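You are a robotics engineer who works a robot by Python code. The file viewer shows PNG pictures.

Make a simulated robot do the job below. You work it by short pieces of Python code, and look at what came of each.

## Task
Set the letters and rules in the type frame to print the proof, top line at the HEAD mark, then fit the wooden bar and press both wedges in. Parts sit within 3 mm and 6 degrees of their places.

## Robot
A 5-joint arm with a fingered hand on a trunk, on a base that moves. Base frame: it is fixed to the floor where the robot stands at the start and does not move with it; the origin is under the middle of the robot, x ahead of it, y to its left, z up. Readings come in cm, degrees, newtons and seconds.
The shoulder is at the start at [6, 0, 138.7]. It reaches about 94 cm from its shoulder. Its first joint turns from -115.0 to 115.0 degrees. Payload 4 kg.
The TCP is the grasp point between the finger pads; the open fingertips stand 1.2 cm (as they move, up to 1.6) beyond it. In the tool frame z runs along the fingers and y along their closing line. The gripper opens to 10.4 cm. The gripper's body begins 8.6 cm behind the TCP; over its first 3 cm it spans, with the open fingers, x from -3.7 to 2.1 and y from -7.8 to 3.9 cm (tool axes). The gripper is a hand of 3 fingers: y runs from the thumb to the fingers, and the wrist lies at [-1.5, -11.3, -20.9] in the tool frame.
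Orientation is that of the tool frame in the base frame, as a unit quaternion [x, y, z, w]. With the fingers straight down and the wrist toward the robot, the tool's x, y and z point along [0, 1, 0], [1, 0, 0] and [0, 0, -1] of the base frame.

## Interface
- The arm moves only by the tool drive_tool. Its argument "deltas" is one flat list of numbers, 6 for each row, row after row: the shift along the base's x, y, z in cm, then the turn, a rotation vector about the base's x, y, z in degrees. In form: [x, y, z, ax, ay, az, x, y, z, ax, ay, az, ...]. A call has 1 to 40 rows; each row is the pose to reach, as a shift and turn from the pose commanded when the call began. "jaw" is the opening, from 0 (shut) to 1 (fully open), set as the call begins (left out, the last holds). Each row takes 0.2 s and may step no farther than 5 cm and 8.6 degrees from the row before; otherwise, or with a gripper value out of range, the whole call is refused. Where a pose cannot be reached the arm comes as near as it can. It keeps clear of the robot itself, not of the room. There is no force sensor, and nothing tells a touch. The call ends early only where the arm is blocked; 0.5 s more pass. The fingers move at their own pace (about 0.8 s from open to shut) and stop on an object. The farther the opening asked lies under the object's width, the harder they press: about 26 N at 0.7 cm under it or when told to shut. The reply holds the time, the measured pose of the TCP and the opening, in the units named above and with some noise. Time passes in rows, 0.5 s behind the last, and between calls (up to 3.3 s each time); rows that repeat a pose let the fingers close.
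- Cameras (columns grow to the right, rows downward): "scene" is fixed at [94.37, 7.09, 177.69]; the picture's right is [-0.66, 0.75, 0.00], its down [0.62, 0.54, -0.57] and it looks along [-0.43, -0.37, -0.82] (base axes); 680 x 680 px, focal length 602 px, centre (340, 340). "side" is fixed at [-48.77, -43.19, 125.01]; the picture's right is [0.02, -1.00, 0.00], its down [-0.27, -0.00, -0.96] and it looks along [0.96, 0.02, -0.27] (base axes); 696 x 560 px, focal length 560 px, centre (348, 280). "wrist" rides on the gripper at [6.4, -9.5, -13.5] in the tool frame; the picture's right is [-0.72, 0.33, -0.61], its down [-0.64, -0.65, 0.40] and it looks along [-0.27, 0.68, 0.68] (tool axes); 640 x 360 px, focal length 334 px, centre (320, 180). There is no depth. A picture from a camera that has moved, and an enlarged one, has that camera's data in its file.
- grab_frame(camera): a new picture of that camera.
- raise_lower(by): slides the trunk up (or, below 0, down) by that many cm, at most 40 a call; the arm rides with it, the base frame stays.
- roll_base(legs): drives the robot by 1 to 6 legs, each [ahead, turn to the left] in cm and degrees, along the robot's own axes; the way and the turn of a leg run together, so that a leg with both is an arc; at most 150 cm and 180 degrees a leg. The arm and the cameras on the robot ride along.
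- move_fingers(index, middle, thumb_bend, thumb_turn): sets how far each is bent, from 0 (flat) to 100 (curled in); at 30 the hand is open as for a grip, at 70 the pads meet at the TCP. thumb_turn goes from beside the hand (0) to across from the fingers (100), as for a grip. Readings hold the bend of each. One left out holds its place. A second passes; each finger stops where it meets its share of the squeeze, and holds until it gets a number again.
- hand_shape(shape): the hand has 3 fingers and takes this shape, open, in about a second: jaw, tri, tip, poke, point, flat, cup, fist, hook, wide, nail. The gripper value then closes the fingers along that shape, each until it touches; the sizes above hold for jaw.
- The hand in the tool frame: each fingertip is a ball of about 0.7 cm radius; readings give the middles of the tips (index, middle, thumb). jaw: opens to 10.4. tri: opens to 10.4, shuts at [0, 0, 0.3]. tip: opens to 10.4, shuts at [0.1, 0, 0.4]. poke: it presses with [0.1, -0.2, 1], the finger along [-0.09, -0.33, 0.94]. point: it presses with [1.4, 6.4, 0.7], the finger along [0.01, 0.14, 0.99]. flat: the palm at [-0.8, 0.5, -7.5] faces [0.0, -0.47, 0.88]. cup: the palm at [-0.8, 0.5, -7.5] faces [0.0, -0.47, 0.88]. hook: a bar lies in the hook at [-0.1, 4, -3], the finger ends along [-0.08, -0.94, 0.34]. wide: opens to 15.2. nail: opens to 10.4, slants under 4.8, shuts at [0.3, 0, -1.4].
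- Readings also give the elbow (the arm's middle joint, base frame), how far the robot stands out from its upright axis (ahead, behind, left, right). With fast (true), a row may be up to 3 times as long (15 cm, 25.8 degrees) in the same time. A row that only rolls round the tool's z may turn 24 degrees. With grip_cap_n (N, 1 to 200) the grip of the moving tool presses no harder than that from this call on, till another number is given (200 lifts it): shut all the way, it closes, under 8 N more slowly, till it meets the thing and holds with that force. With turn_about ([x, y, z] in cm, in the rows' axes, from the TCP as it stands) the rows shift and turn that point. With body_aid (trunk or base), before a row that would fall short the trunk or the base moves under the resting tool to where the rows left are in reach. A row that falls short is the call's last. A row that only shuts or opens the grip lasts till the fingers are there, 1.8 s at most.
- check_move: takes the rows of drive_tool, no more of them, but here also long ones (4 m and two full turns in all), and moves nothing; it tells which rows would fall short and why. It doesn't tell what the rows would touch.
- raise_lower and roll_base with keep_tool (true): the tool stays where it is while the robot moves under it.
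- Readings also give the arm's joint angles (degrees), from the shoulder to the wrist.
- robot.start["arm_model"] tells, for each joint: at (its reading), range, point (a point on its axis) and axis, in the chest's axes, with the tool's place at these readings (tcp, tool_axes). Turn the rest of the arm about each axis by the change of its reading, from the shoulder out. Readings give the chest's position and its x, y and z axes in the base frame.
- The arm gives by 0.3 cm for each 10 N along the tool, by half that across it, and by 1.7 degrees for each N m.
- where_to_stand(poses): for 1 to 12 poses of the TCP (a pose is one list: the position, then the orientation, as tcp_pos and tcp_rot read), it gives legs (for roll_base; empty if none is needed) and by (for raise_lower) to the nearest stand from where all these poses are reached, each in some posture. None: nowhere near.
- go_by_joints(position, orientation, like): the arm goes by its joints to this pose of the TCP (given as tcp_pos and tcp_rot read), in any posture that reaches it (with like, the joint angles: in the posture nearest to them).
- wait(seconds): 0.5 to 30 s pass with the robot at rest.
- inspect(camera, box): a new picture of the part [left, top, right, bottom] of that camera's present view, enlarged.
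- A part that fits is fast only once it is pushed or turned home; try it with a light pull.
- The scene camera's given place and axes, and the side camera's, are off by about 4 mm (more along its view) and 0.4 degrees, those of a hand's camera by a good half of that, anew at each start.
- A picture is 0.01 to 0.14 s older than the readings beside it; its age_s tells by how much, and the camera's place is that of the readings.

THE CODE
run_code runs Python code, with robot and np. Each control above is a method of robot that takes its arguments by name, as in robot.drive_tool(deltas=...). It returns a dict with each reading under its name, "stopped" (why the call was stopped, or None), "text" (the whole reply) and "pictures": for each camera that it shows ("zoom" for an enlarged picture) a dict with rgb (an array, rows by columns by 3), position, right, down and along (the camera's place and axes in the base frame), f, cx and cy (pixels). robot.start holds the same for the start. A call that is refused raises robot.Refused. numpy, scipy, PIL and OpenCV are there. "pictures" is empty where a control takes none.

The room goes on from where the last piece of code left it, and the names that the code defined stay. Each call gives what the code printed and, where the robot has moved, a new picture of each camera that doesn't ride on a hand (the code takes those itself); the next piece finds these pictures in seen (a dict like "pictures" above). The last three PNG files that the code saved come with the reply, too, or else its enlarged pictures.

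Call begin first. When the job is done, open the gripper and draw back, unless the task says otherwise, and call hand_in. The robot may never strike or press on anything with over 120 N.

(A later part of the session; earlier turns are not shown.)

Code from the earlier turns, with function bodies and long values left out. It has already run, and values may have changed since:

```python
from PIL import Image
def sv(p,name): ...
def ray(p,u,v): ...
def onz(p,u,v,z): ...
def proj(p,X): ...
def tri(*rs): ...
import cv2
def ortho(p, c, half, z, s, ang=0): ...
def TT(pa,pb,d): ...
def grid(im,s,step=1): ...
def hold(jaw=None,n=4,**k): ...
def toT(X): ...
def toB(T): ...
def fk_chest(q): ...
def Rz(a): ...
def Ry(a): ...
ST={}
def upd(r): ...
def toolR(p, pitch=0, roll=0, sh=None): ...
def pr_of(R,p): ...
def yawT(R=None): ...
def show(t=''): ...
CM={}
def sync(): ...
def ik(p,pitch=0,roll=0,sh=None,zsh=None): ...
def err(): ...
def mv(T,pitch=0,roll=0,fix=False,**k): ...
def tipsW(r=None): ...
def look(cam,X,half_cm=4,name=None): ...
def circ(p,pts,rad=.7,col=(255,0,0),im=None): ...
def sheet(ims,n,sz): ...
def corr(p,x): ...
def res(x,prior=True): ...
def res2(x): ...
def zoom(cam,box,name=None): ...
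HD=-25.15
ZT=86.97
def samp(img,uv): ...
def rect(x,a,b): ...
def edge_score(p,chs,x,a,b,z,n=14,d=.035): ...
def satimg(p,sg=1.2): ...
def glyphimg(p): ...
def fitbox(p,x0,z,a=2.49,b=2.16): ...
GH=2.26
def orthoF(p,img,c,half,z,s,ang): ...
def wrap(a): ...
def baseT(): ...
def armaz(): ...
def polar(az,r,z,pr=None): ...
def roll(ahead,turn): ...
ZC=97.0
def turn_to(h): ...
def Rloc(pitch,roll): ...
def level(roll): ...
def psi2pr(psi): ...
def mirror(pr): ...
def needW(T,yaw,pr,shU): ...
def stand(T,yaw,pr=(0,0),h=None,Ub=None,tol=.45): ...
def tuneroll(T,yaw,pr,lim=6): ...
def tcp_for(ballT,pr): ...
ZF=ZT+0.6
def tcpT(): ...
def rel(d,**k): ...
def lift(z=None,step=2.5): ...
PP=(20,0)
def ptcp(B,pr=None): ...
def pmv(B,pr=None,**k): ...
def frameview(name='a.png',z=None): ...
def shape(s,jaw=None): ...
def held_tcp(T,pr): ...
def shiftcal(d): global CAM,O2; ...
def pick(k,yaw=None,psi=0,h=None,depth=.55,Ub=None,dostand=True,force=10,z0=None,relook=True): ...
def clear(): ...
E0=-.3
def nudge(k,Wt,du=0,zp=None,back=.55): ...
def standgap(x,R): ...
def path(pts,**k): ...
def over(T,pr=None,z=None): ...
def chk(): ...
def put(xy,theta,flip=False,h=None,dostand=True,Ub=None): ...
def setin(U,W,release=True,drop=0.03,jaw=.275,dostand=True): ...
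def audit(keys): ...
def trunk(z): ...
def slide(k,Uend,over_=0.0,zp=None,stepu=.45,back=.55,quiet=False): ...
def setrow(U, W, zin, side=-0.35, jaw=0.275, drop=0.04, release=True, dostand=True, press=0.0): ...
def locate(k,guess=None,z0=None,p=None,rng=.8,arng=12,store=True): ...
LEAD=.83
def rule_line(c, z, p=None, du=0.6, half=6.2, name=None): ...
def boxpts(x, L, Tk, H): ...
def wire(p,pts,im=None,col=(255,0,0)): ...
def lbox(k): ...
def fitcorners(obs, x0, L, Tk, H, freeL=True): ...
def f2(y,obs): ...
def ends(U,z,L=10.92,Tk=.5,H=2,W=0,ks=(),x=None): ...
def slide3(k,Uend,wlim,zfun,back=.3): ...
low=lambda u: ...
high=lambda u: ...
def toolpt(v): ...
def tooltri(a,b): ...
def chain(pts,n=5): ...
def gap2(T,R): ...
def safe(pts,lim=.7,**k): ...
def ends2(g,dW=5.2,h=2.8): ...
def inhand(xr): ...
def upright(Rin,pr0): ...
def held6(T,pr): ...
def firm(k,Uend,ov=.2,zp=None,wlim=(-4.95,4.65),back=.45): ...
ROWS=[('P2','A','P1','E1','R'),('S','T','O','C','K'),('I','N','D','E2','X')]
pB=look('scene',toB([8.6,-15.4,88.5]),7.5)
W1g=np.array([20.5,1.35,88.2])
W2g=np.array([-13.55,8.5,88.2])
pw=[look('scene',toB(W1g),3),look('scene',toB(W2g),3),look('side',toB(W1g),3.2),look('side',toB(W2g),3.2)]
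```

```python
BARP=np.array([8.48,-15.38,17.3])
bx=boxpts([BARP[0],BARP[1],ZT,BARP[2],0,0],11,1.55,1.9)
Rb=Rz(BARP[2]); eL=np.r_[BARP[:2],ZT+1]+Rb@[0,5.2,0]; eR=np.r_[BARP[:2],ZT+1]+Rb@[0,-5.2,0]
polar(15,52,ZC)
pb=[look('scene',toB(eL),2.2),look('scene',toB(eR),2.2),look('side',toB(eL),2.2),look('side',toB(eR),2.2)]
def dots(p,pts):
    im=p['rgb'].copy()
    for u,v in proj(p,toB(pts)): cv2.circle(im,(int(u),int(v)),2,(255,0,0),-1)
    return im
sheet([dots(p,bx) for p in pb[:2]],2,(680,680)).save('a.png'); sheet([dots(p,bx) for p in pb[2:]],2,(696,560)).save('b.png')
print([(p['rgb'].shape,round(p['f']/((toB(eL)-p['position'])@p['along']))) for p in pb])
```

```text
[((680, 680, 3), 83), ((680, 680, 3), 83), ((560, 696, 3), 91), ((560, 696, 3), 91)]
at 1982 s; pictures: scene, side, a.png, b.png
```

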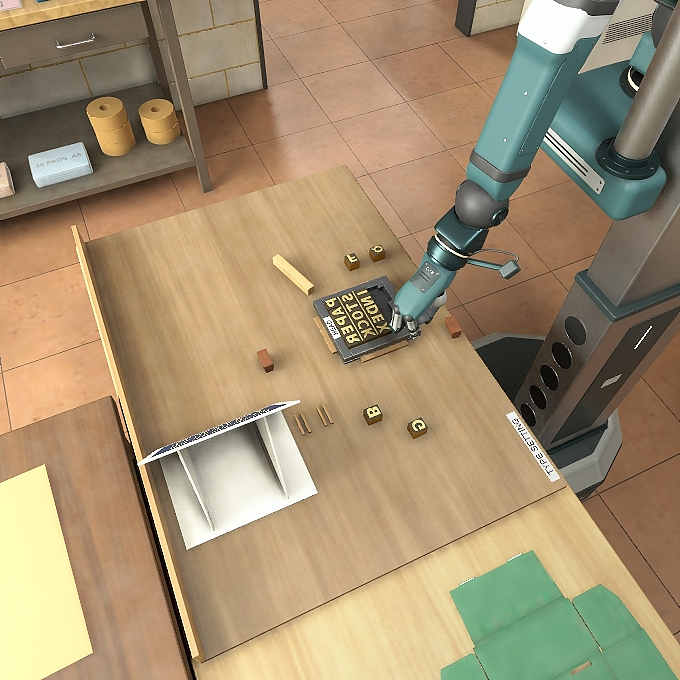

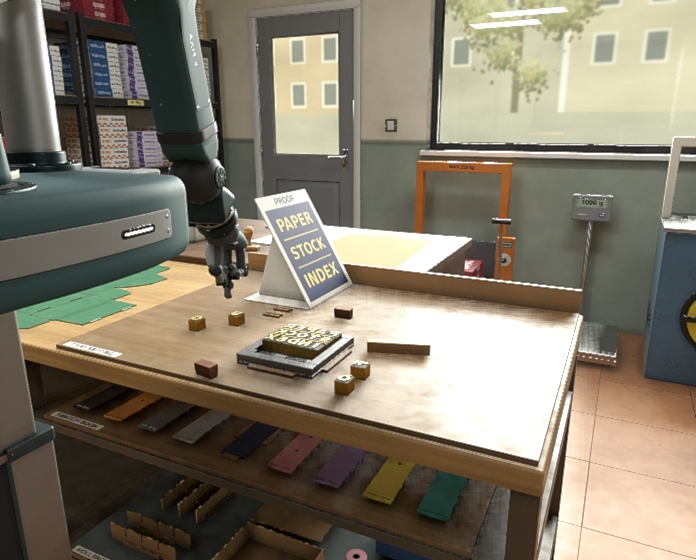

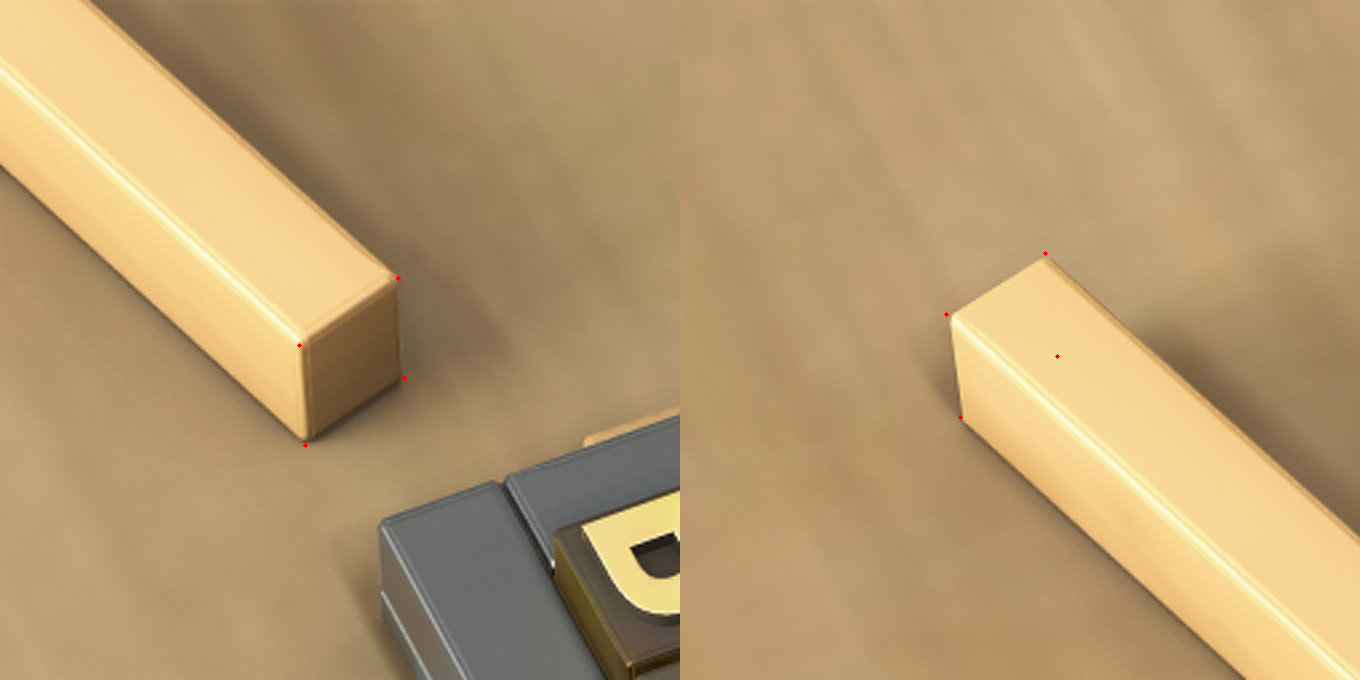

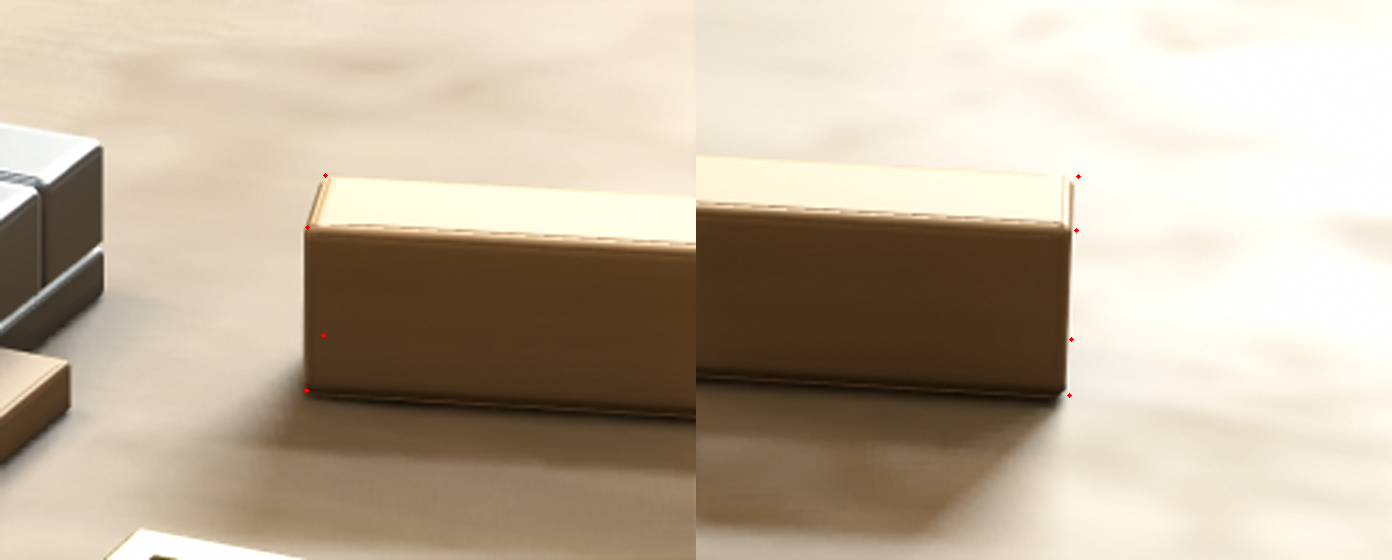

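```python
shape('tri',.27)
pr=(3,0); stand(BARP,BARP[2],pr); pr=tuneroll(BARP,BARP[2],(0,0)); pr[0]+=3; over(BARP,pr)
T=tcp_for([BARP[0],BARP[1]+.03,ZT+1.95-.38],pr)
mv(T+[0,0,2.4],*pr,fix=True); mv(T,*pr,step=.5,tail=1)
upd(hold(0,6,grip_cap_n=10)); show(); print(ST['r']['fingertips'])
Rin,bin_=inhand([BARP[0],BARP[1],ZT,BARP[2],0,0])
rel([0,0,1.5],step=.3); lift(); print(ST['r']['fingertips'],ST['r']['grip_width'])
prU,dy,psiU=upright(Rin,CM['pr']); print(prU,dy)
UBAR=-3.55
stand([UBAR,0],-dy,prU,h=-90); over([UBAR,0],prU)
mv(held6([UBAR,0,ZF+2.9],prU),*prU,step=.8,fix=True); show()
def barview(z,U=None):
    g=np.array([UBAR if U is None else U,0,z]); ps=ends2(g); bx=boxpts([*g,0,0,0],10.95,1.55,1.95)
    sheet([wire(p,bx) for p in ps[:2]],2,(680,680)).save('a.png'); sheet([wire(p,bx) for p in ps[2:]],2,(696,560)).save('b.png'); return g,ps
g,ps=barview(ZF+2.9)
```

```text
stand [-52.87 -29.82 -90.04] yaw there 17.1 want 17.3 r 64.7
 tcpT [  8.59 -15.29  88.92] yaw 17.0 pitch 3.0 roll -0.0 q [-107.1   69.7   83.8  -13.6    0.1] base [-52.8  -29.67 131.  ] -90.0 w 1.13 t 1996.5
[[0.95, 1.18, 0.36], [-0.83, 1.2, 0.44], [-0.02, -1.39, 0.28]]
[[0.95, 1.18, 0.36], [-0.83, 1.2, 0.44], [-0.02, -1.39, 0.28]] 1.13
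(np.float64(3.000260357378599), np.float64(-0.24914994722018072)) 0.10397262823005349
stand [-52.85   4.59 -89.97] yaw there 0.1 want -0.1 r 49.3
 tcpT [-3.54 -0.04 92.35] yaw 0.1 pitch 3.0 roll -0.2 q [-90.   54.6 119.9 -34.5  -0.2] base [-52.92   4.59 130.86] -90.0 w 1.13 t 2007.6
at 2008 s; pictures: scene, side, a.png, b.png
```

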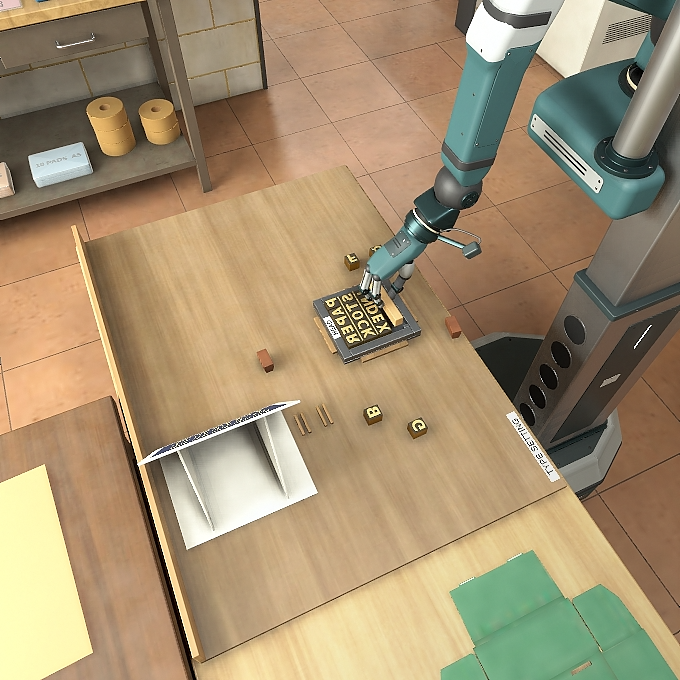

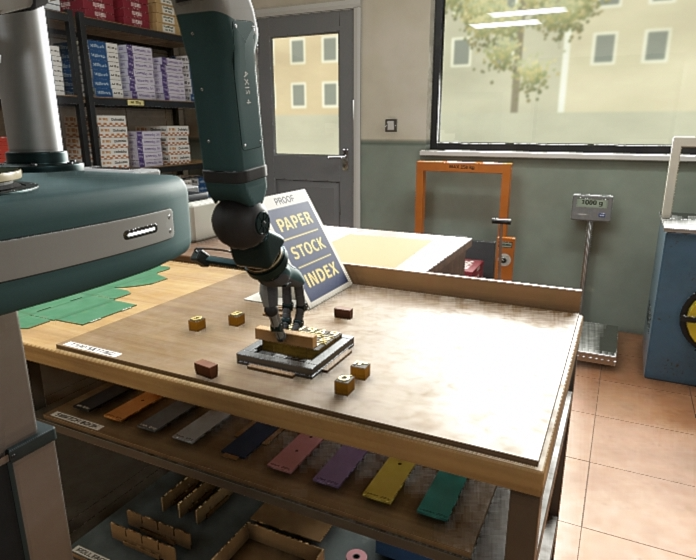

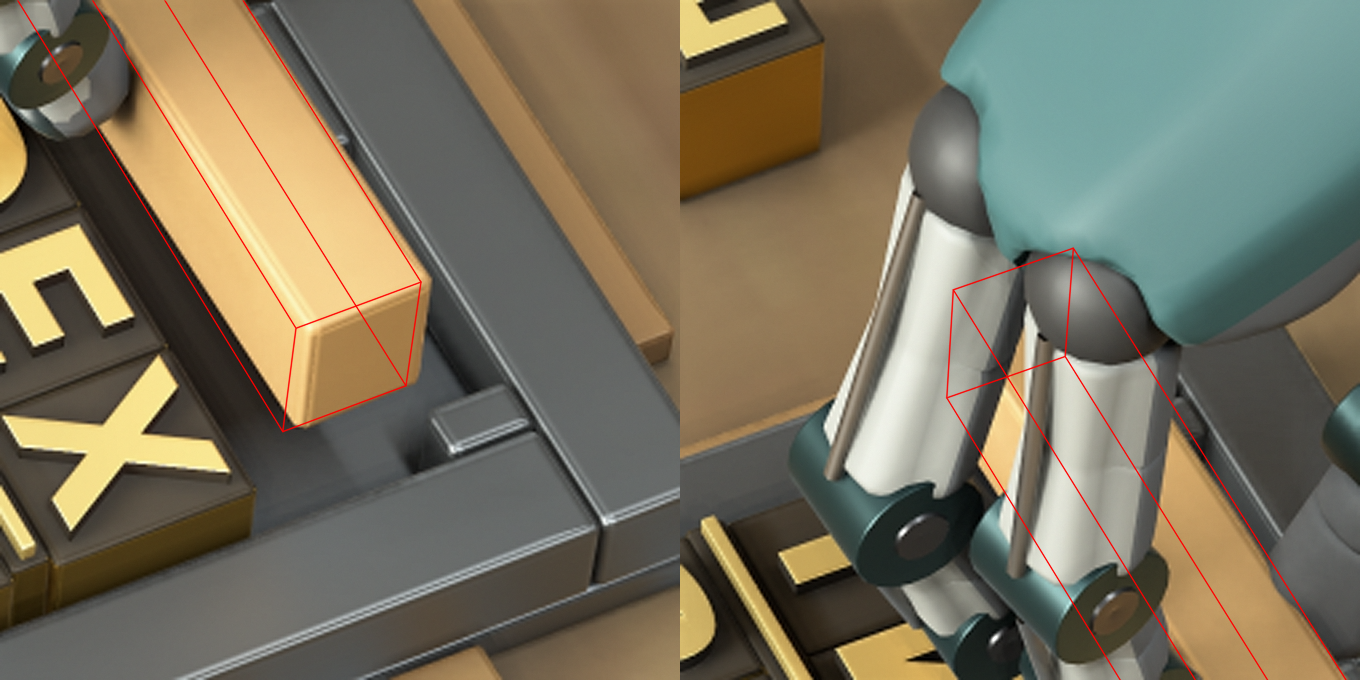

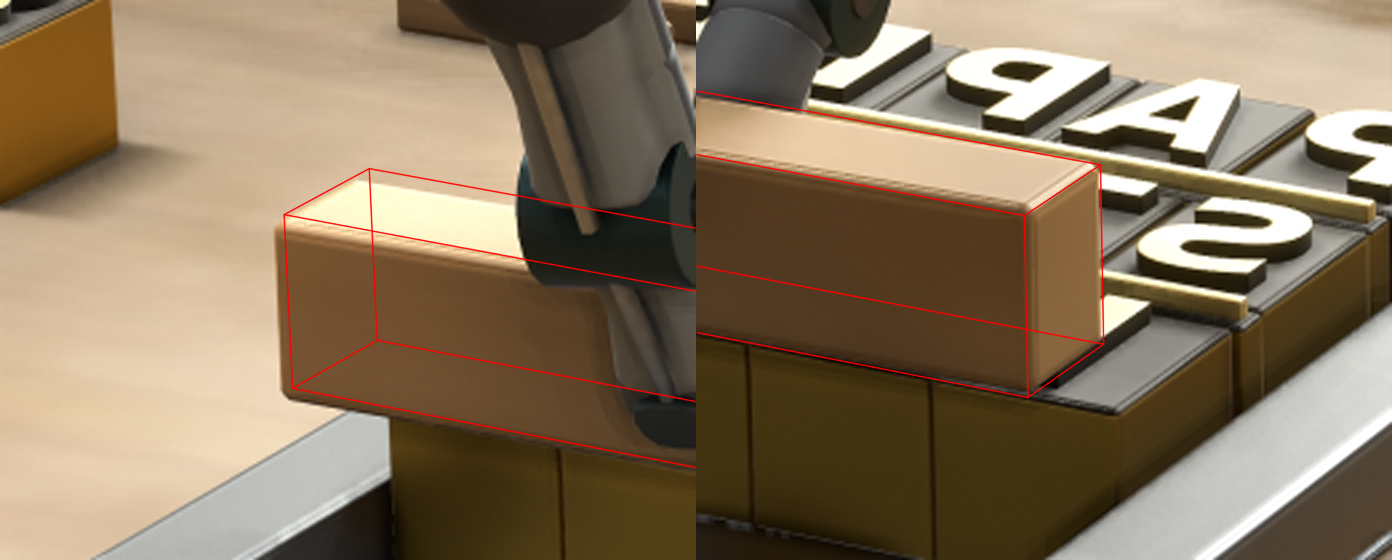

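```python
c=tcpT()+[0.05,0,-.6]; mv(c,CM['pr'][0],CM['pr'][1]+1.4,step=.25,tail=1)
rel([0,0,-.72],step=.15,tail=1); show(); print(toT(tipsW()))
g,ps=barview(ZF+1.58,U=-3.58)
```

```text
tcpT [-3.35  0.11 90.99] yaw -1.0 pitch 3.2 roll 1.3 q [-90.   57.  118.6 -36.    1.2] base [-52.9    4.59 130.86] -90.0 w 1.12 t 2009.9
[[-2.13  1.05 90.71]
 [-2.2  -0.82 90.6 ]
 [-4.72  0.12 90.63]]
at 2010 s; pictures: scene, side, a.png, b.png
```

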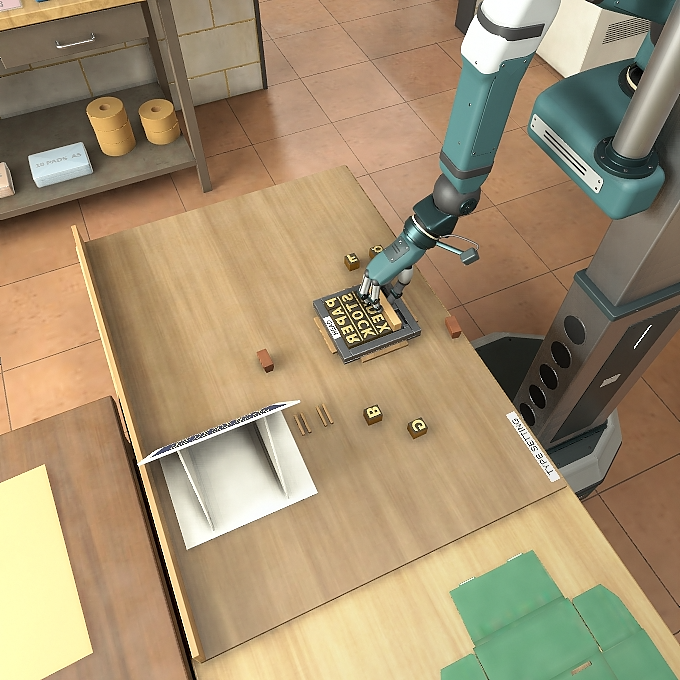

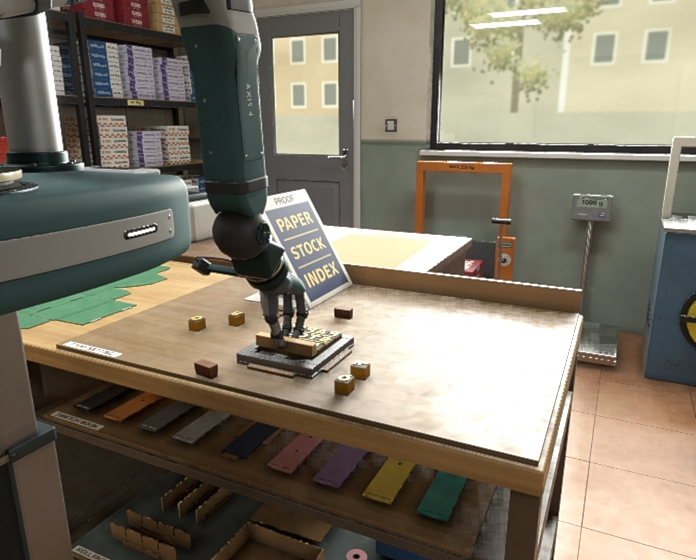

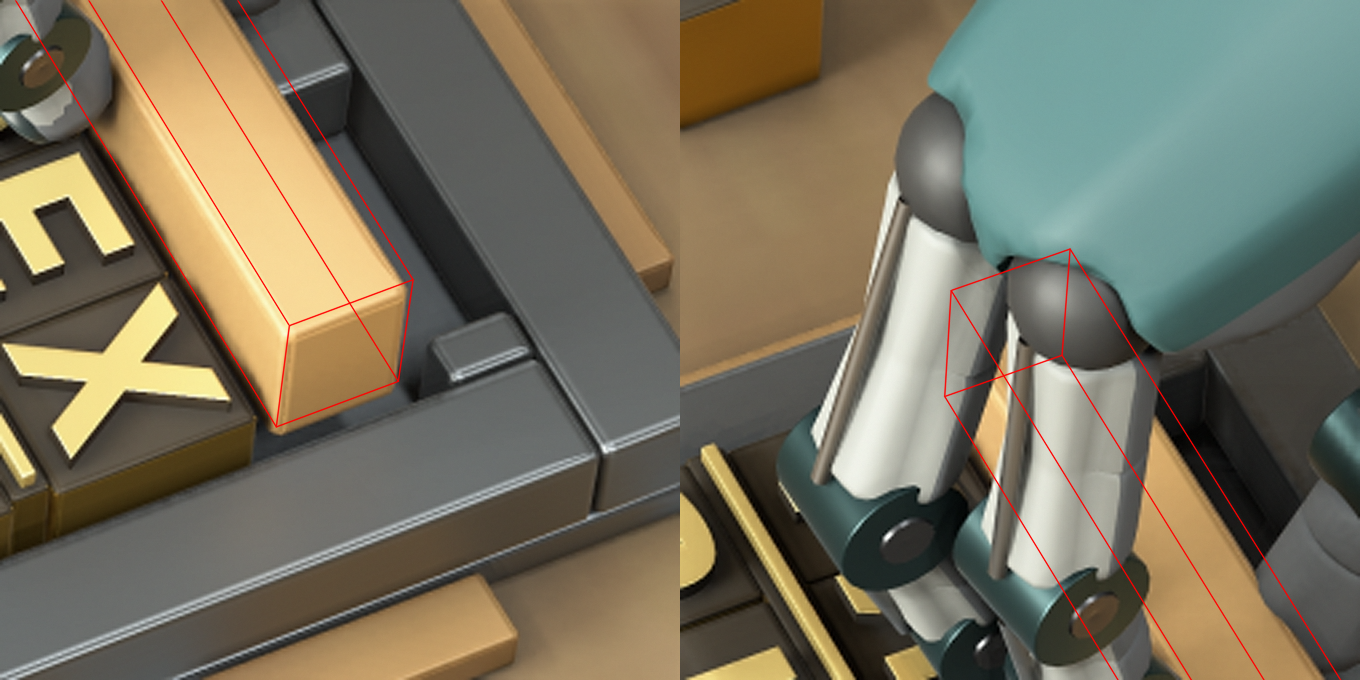

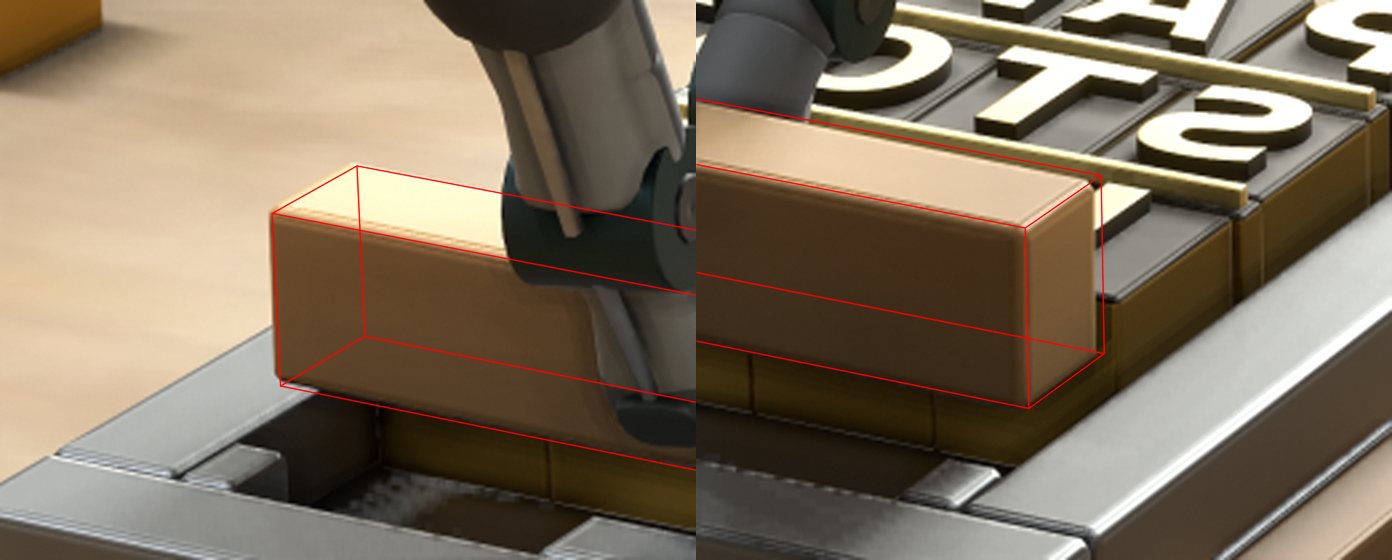

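```python
rel([-.08,-.11,0],tail=2); show()
g,ps=barview(ZF+1.58,U=-3.55)
```

```text
tcpT [-3.54 -0.06 90.91] yaw -1.1 pitch 3.4 roll 1.1 q [-89.8  57.  118.8 -36.2   1.1] base [-52.92   4.6  130.86] -90.0 w 1.12 t 2010.6
at 2011 s; pictures: scene, side, a.png, b.png
```

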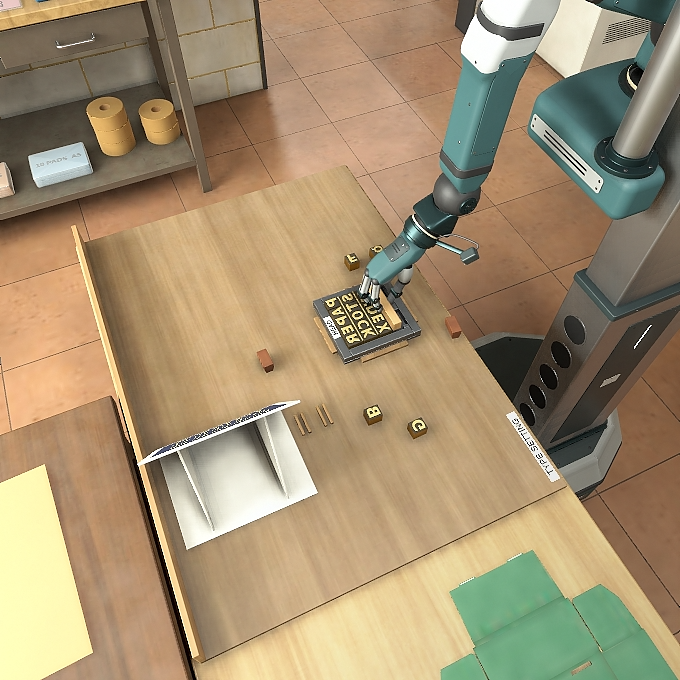

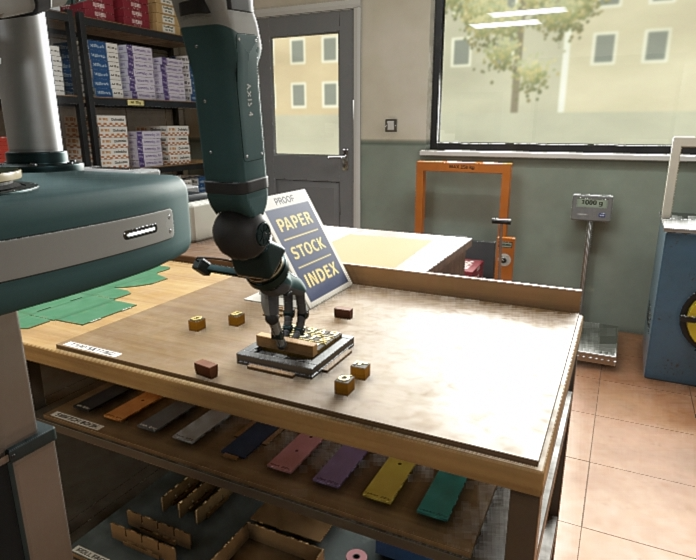

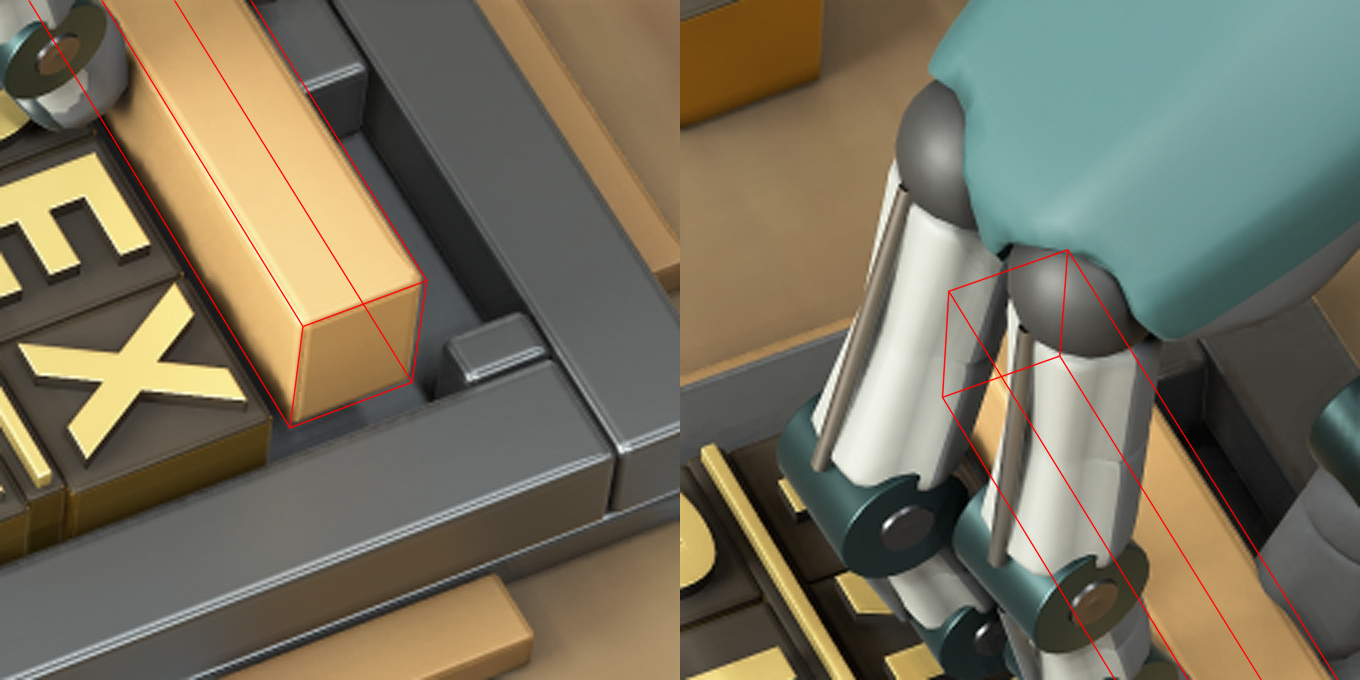

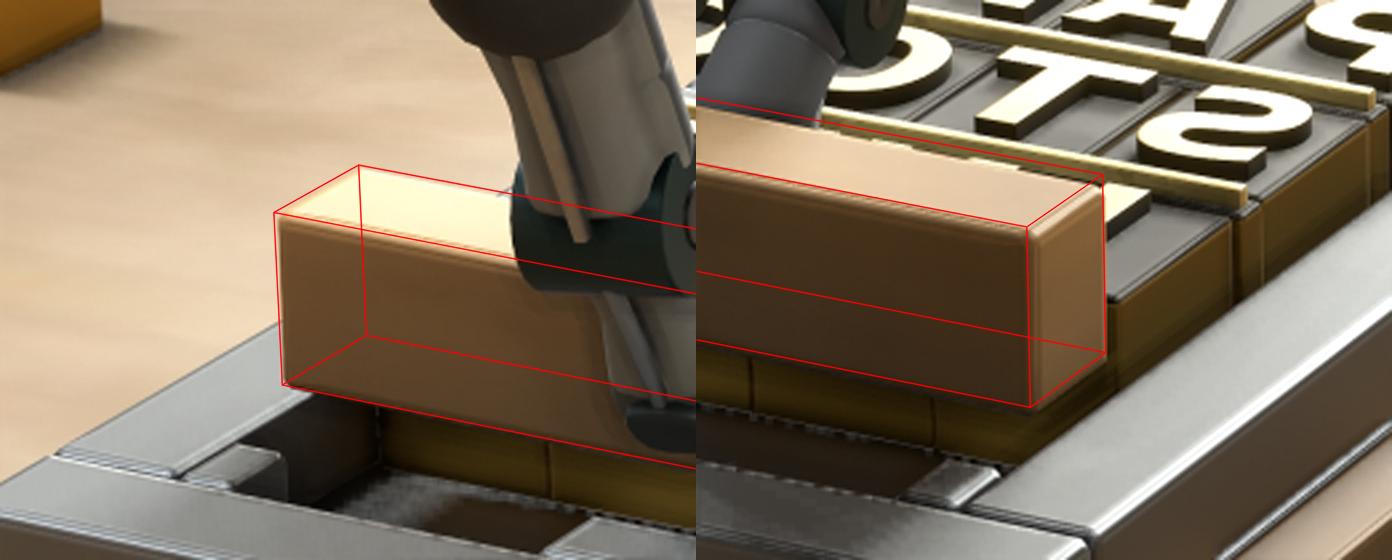

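```python
upd(hold(.22,5)); print(ST['r']['fingertips']); lift(94); clear(); frameview(); sv(look('side',toB([-2,0,89]),8),'b.png')
```

```text
[[0.81, 1.89, 0.45], [-0.92, 1.83, 0.42], [-0.05, -1.88, 0.28]]
at 2016 s; pictures: scene, side, a.png, b.png
```

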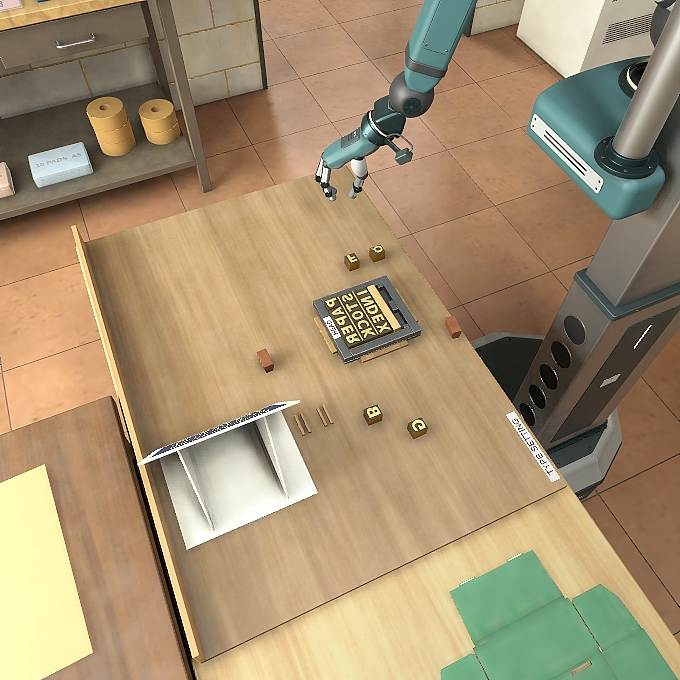

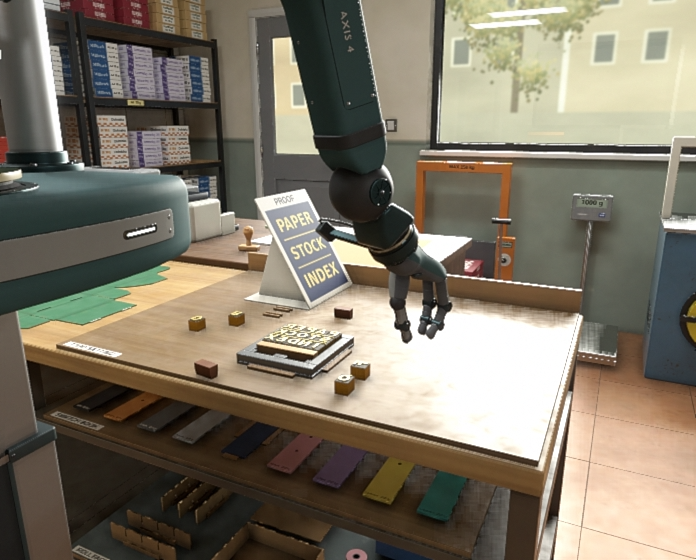

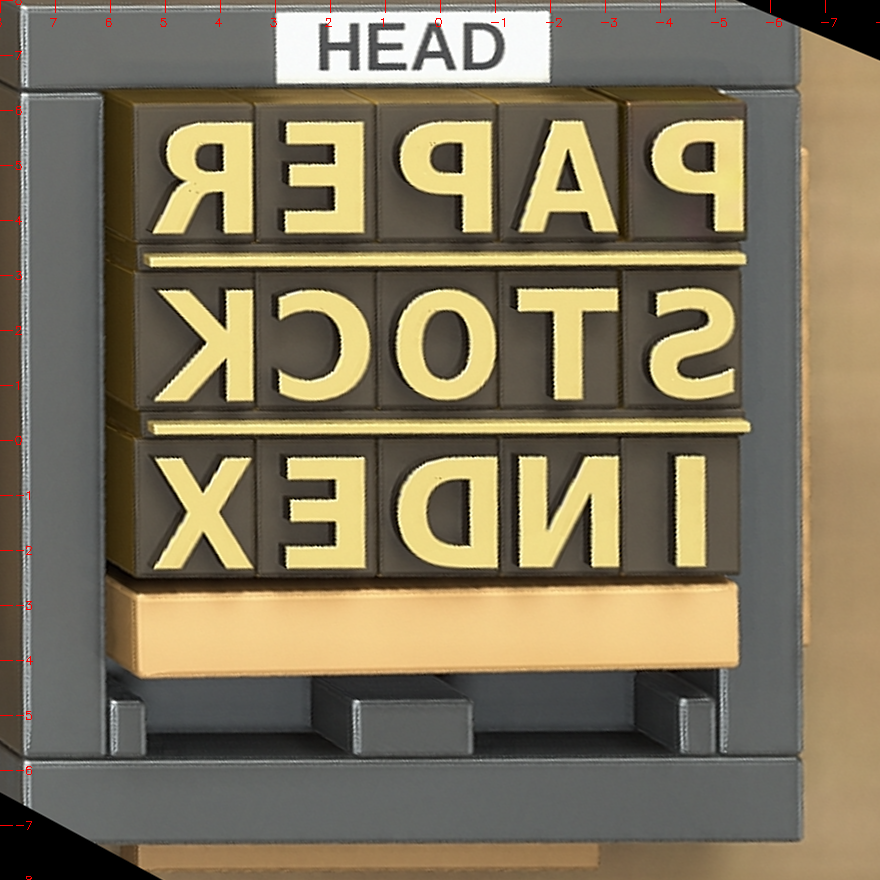

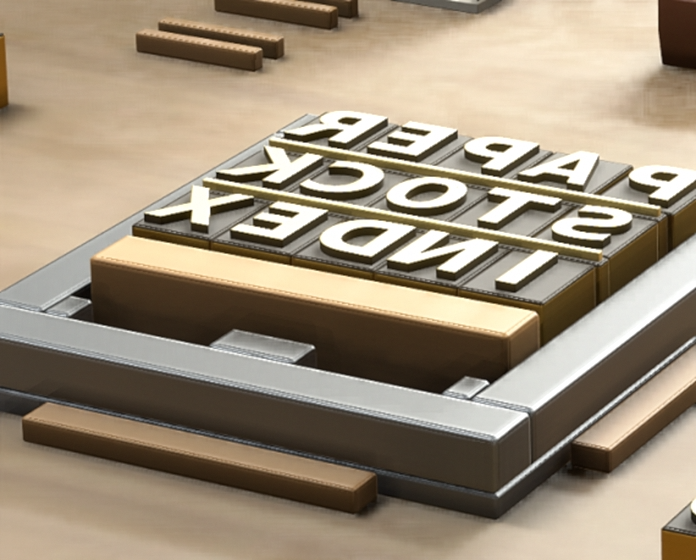

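```python
shape('poke'); over([-5,2.8],PP)
for w,u0 in ((2.9,-5.33),(-3.1,-5.25)):
    pmv([u0,w,91.3],fix=True); pmv([u0,w,89.1],step=.4,tail=1); f0=ST['r']['fingertips'][0]
    pmv([-4.72,w,89.05],step=.1,tail=1); print(f0,ST['r']['fingertips'][0],err()[0])
    pmv([-5.15,w,89.1],step=.2); lift(92)
clear(); p=frameview(); 
Image.fromarray(grid(ortho(p,toB([-4.5,0]),(7,3),ZT+1.8,100,HD),100)).save('b.png')
```

```text
[0.2, -0.02, 0.25] [0.16, -0.07, 0.21] [-0.07  0.09  0.15]
[0.14, 0.14, 0.22] [0.23, -0.08, 0.4] [-0.1   0.21  0.04]
at 2040 s; pictures: scene, side, a.png, b.png
```

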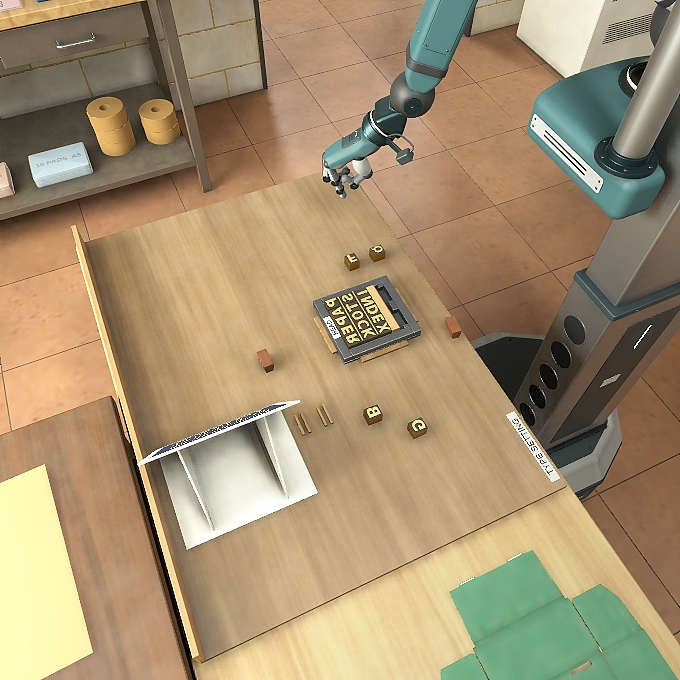

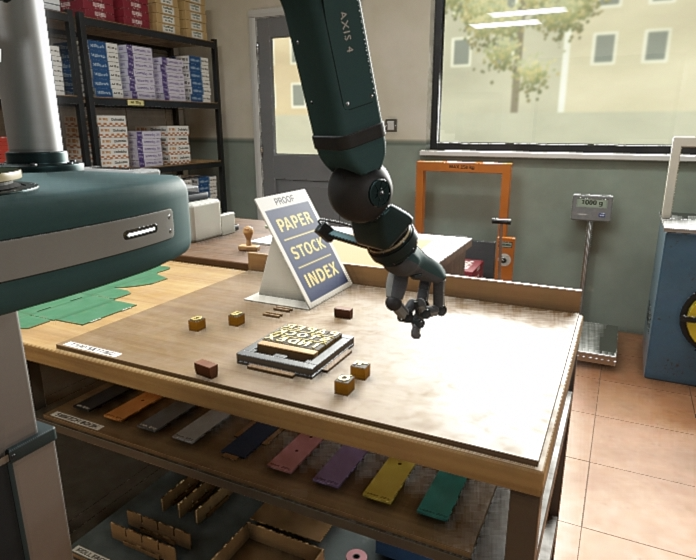

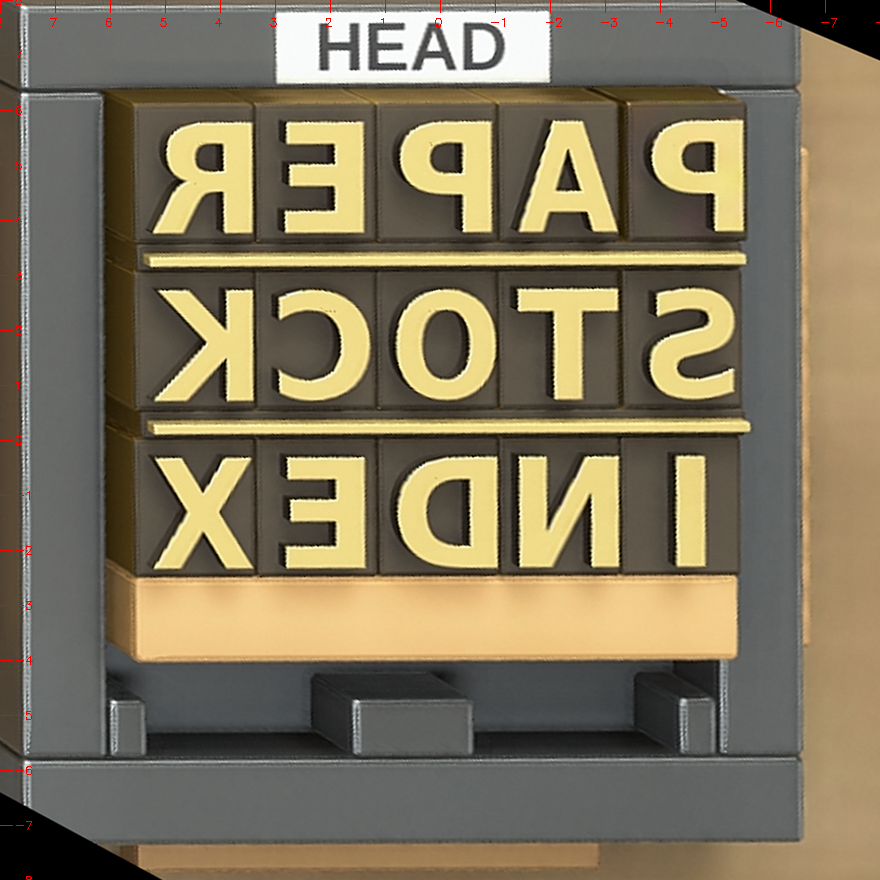

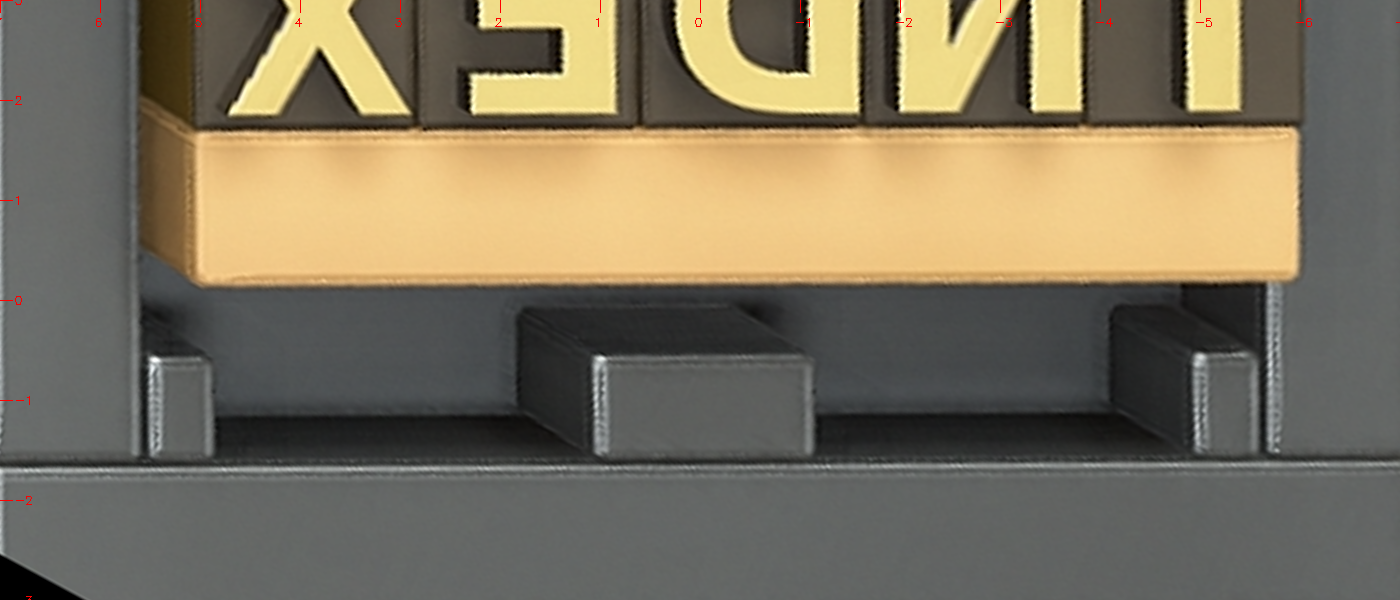

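```python
def pickw(Wp):
    global Rin,bin_
    shape('tri',.29)
    stand(Wp,Wp[2],(3,0),h=-90); pr=tuneroll(Wp,Wp[2],(0,0)); pr[0]+=3; over(Wp,pr)
    T=tcp_for([Wp[0],Wp[1]+.03,ZT+2.08-.38],pr)
    mv(T+[0,0,2.4],*pr,fix=True); mv(T,*pr,step=.5,tail=1)
    upd(hold(0,6,grip_cap_n=10)); show(); print(ST['r']['fingertips'])
    Rin,bin_=inhand([Wp[0],Wp[1],ZT,Wp[2],0,0])
    rel([0,0,1.5],step=.3); lift(); print(ST['r']['fingertips'],ST['r']['grip_width'])
def wedgeview(U,W,z):
    g=np.array([U,W,z]); bx=boxpts([U,W,z+1.0,0,0,0],3.58,1.78,1.08); b2=boxpts([U,W,z,0,0,0],3.58,1.28,0.001)
    ps=[look('scene',toB(g+[0,0,.8]),2.8),look('side',toB(g+[0,0,.8]),3)]
    for n,p in zip('ab',ps): Image.fromarray(wire(p,b2,wire(p,bx))).save(n+'.png')
    return ps
UW=-5.08
pickw(np.array([-13.55,8.54,-8.6]))
prU,dy,psiU=upright(Rin,CM['pr'])
stand([UW,2.96],-dy,prU,h=-90); over([UW,2.96],prU)
mv(held6([UW,2.96,ZF+2.2],prU),*prU,step=.8,fix=True); show()
ps=wedgeview(UW,2.96,ZF+2.2)
```

```text
stand [-52.9   18.64 -89.97] yaw there -8.1 want -8.6 r 39.6
 tcpT [-13.67   8.56  88.67] yaw -8.8 pitch 3.1 roll 0.6 q [-81.6  60.4 132.7 -53.2   0.6] base [-52.87  18.72 130.93] -90.0 w 1.46 t 2052.7
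[[0.86, 1.34, 0.38], [-0.82, 1.37, 0.39], [0.0, -1.51, 0.37]]
[[0.86, 1.34, 0.38], [-0.82, 1.37, 0.39], [0.0, -1.51, 0.37]] 1.46
stand [-52.97   7.56 -89.96] yaw there -0.6 want -0.1 r 47.9
 tcpT [-5.17  3.02 91.83] yaw -0.2 pitch 3.0 roll 0.6 q [-90.3  54.9 122.4 -37.4   0.6] base [-52.87   7.2  130.9 ] -90.0 w 1.45 t 2061.3
at 2061 s; pictures: scene, side, a.png, b.png
```

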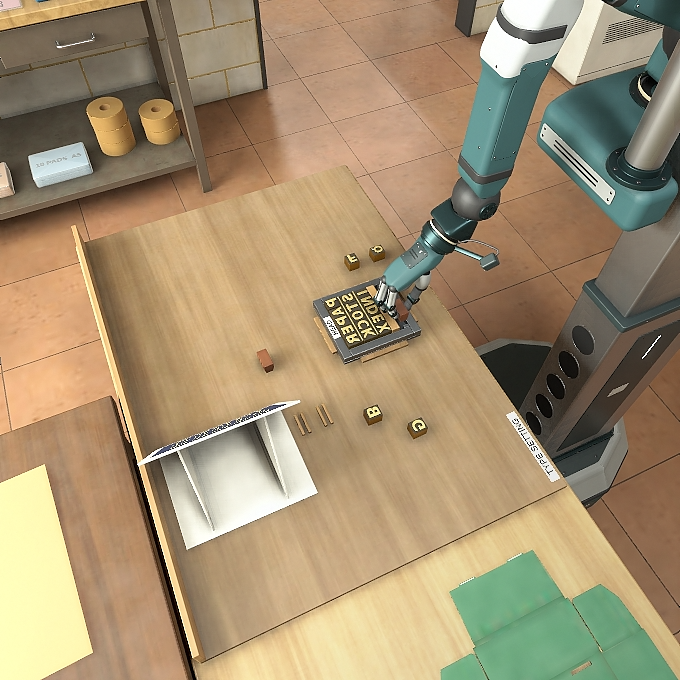

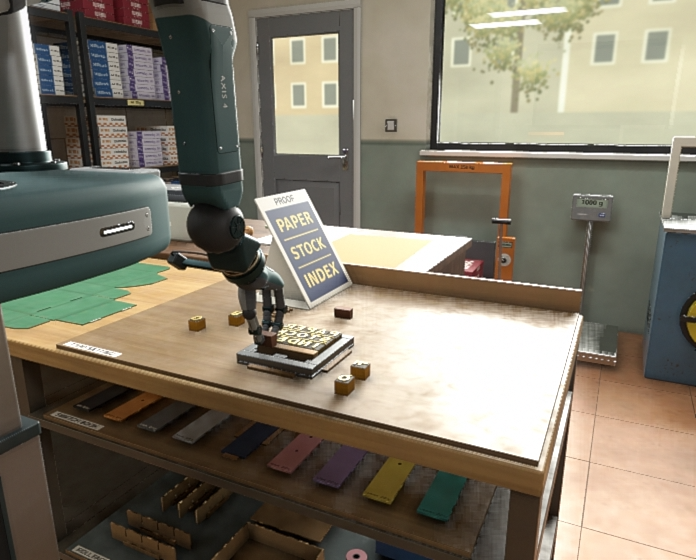

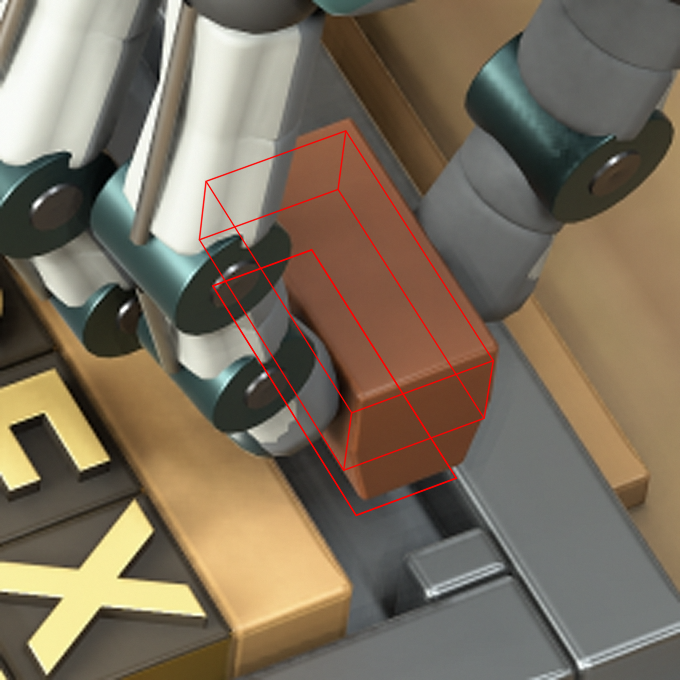

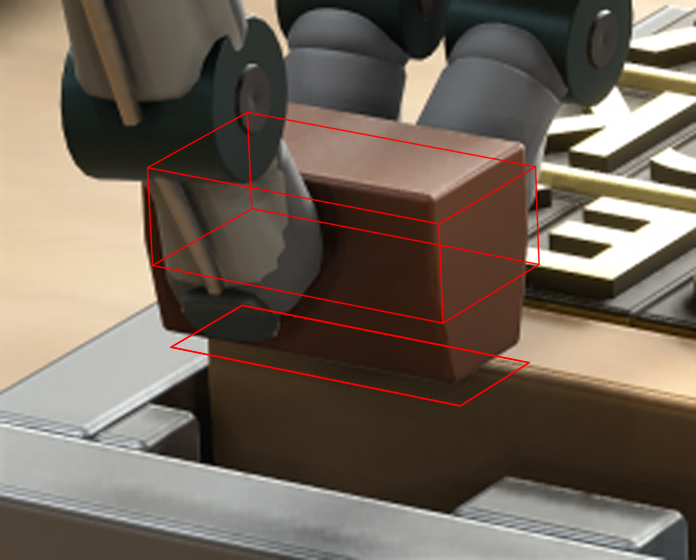

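```python
show()
print(tipsW())
ps=wedgeview(UW,2.96,ZF+2.2)
```

```text
 tcpT [-5.17  3.02 91.83] yaw -0.2 pitch 3.0 roll 0.6 q [-90.3  54.9 122.4 -37.4   0.6] base [-52.87   7.2  130.9 ] -90.0 w 1.45 t 2061.3
[[ 38.61 -27.4   91.53]
 [ 37.92 -28.93  91.51]
 [ 35.67 -26.96  91.38]]
at 2061 s; pictures: a.png, b.png
```

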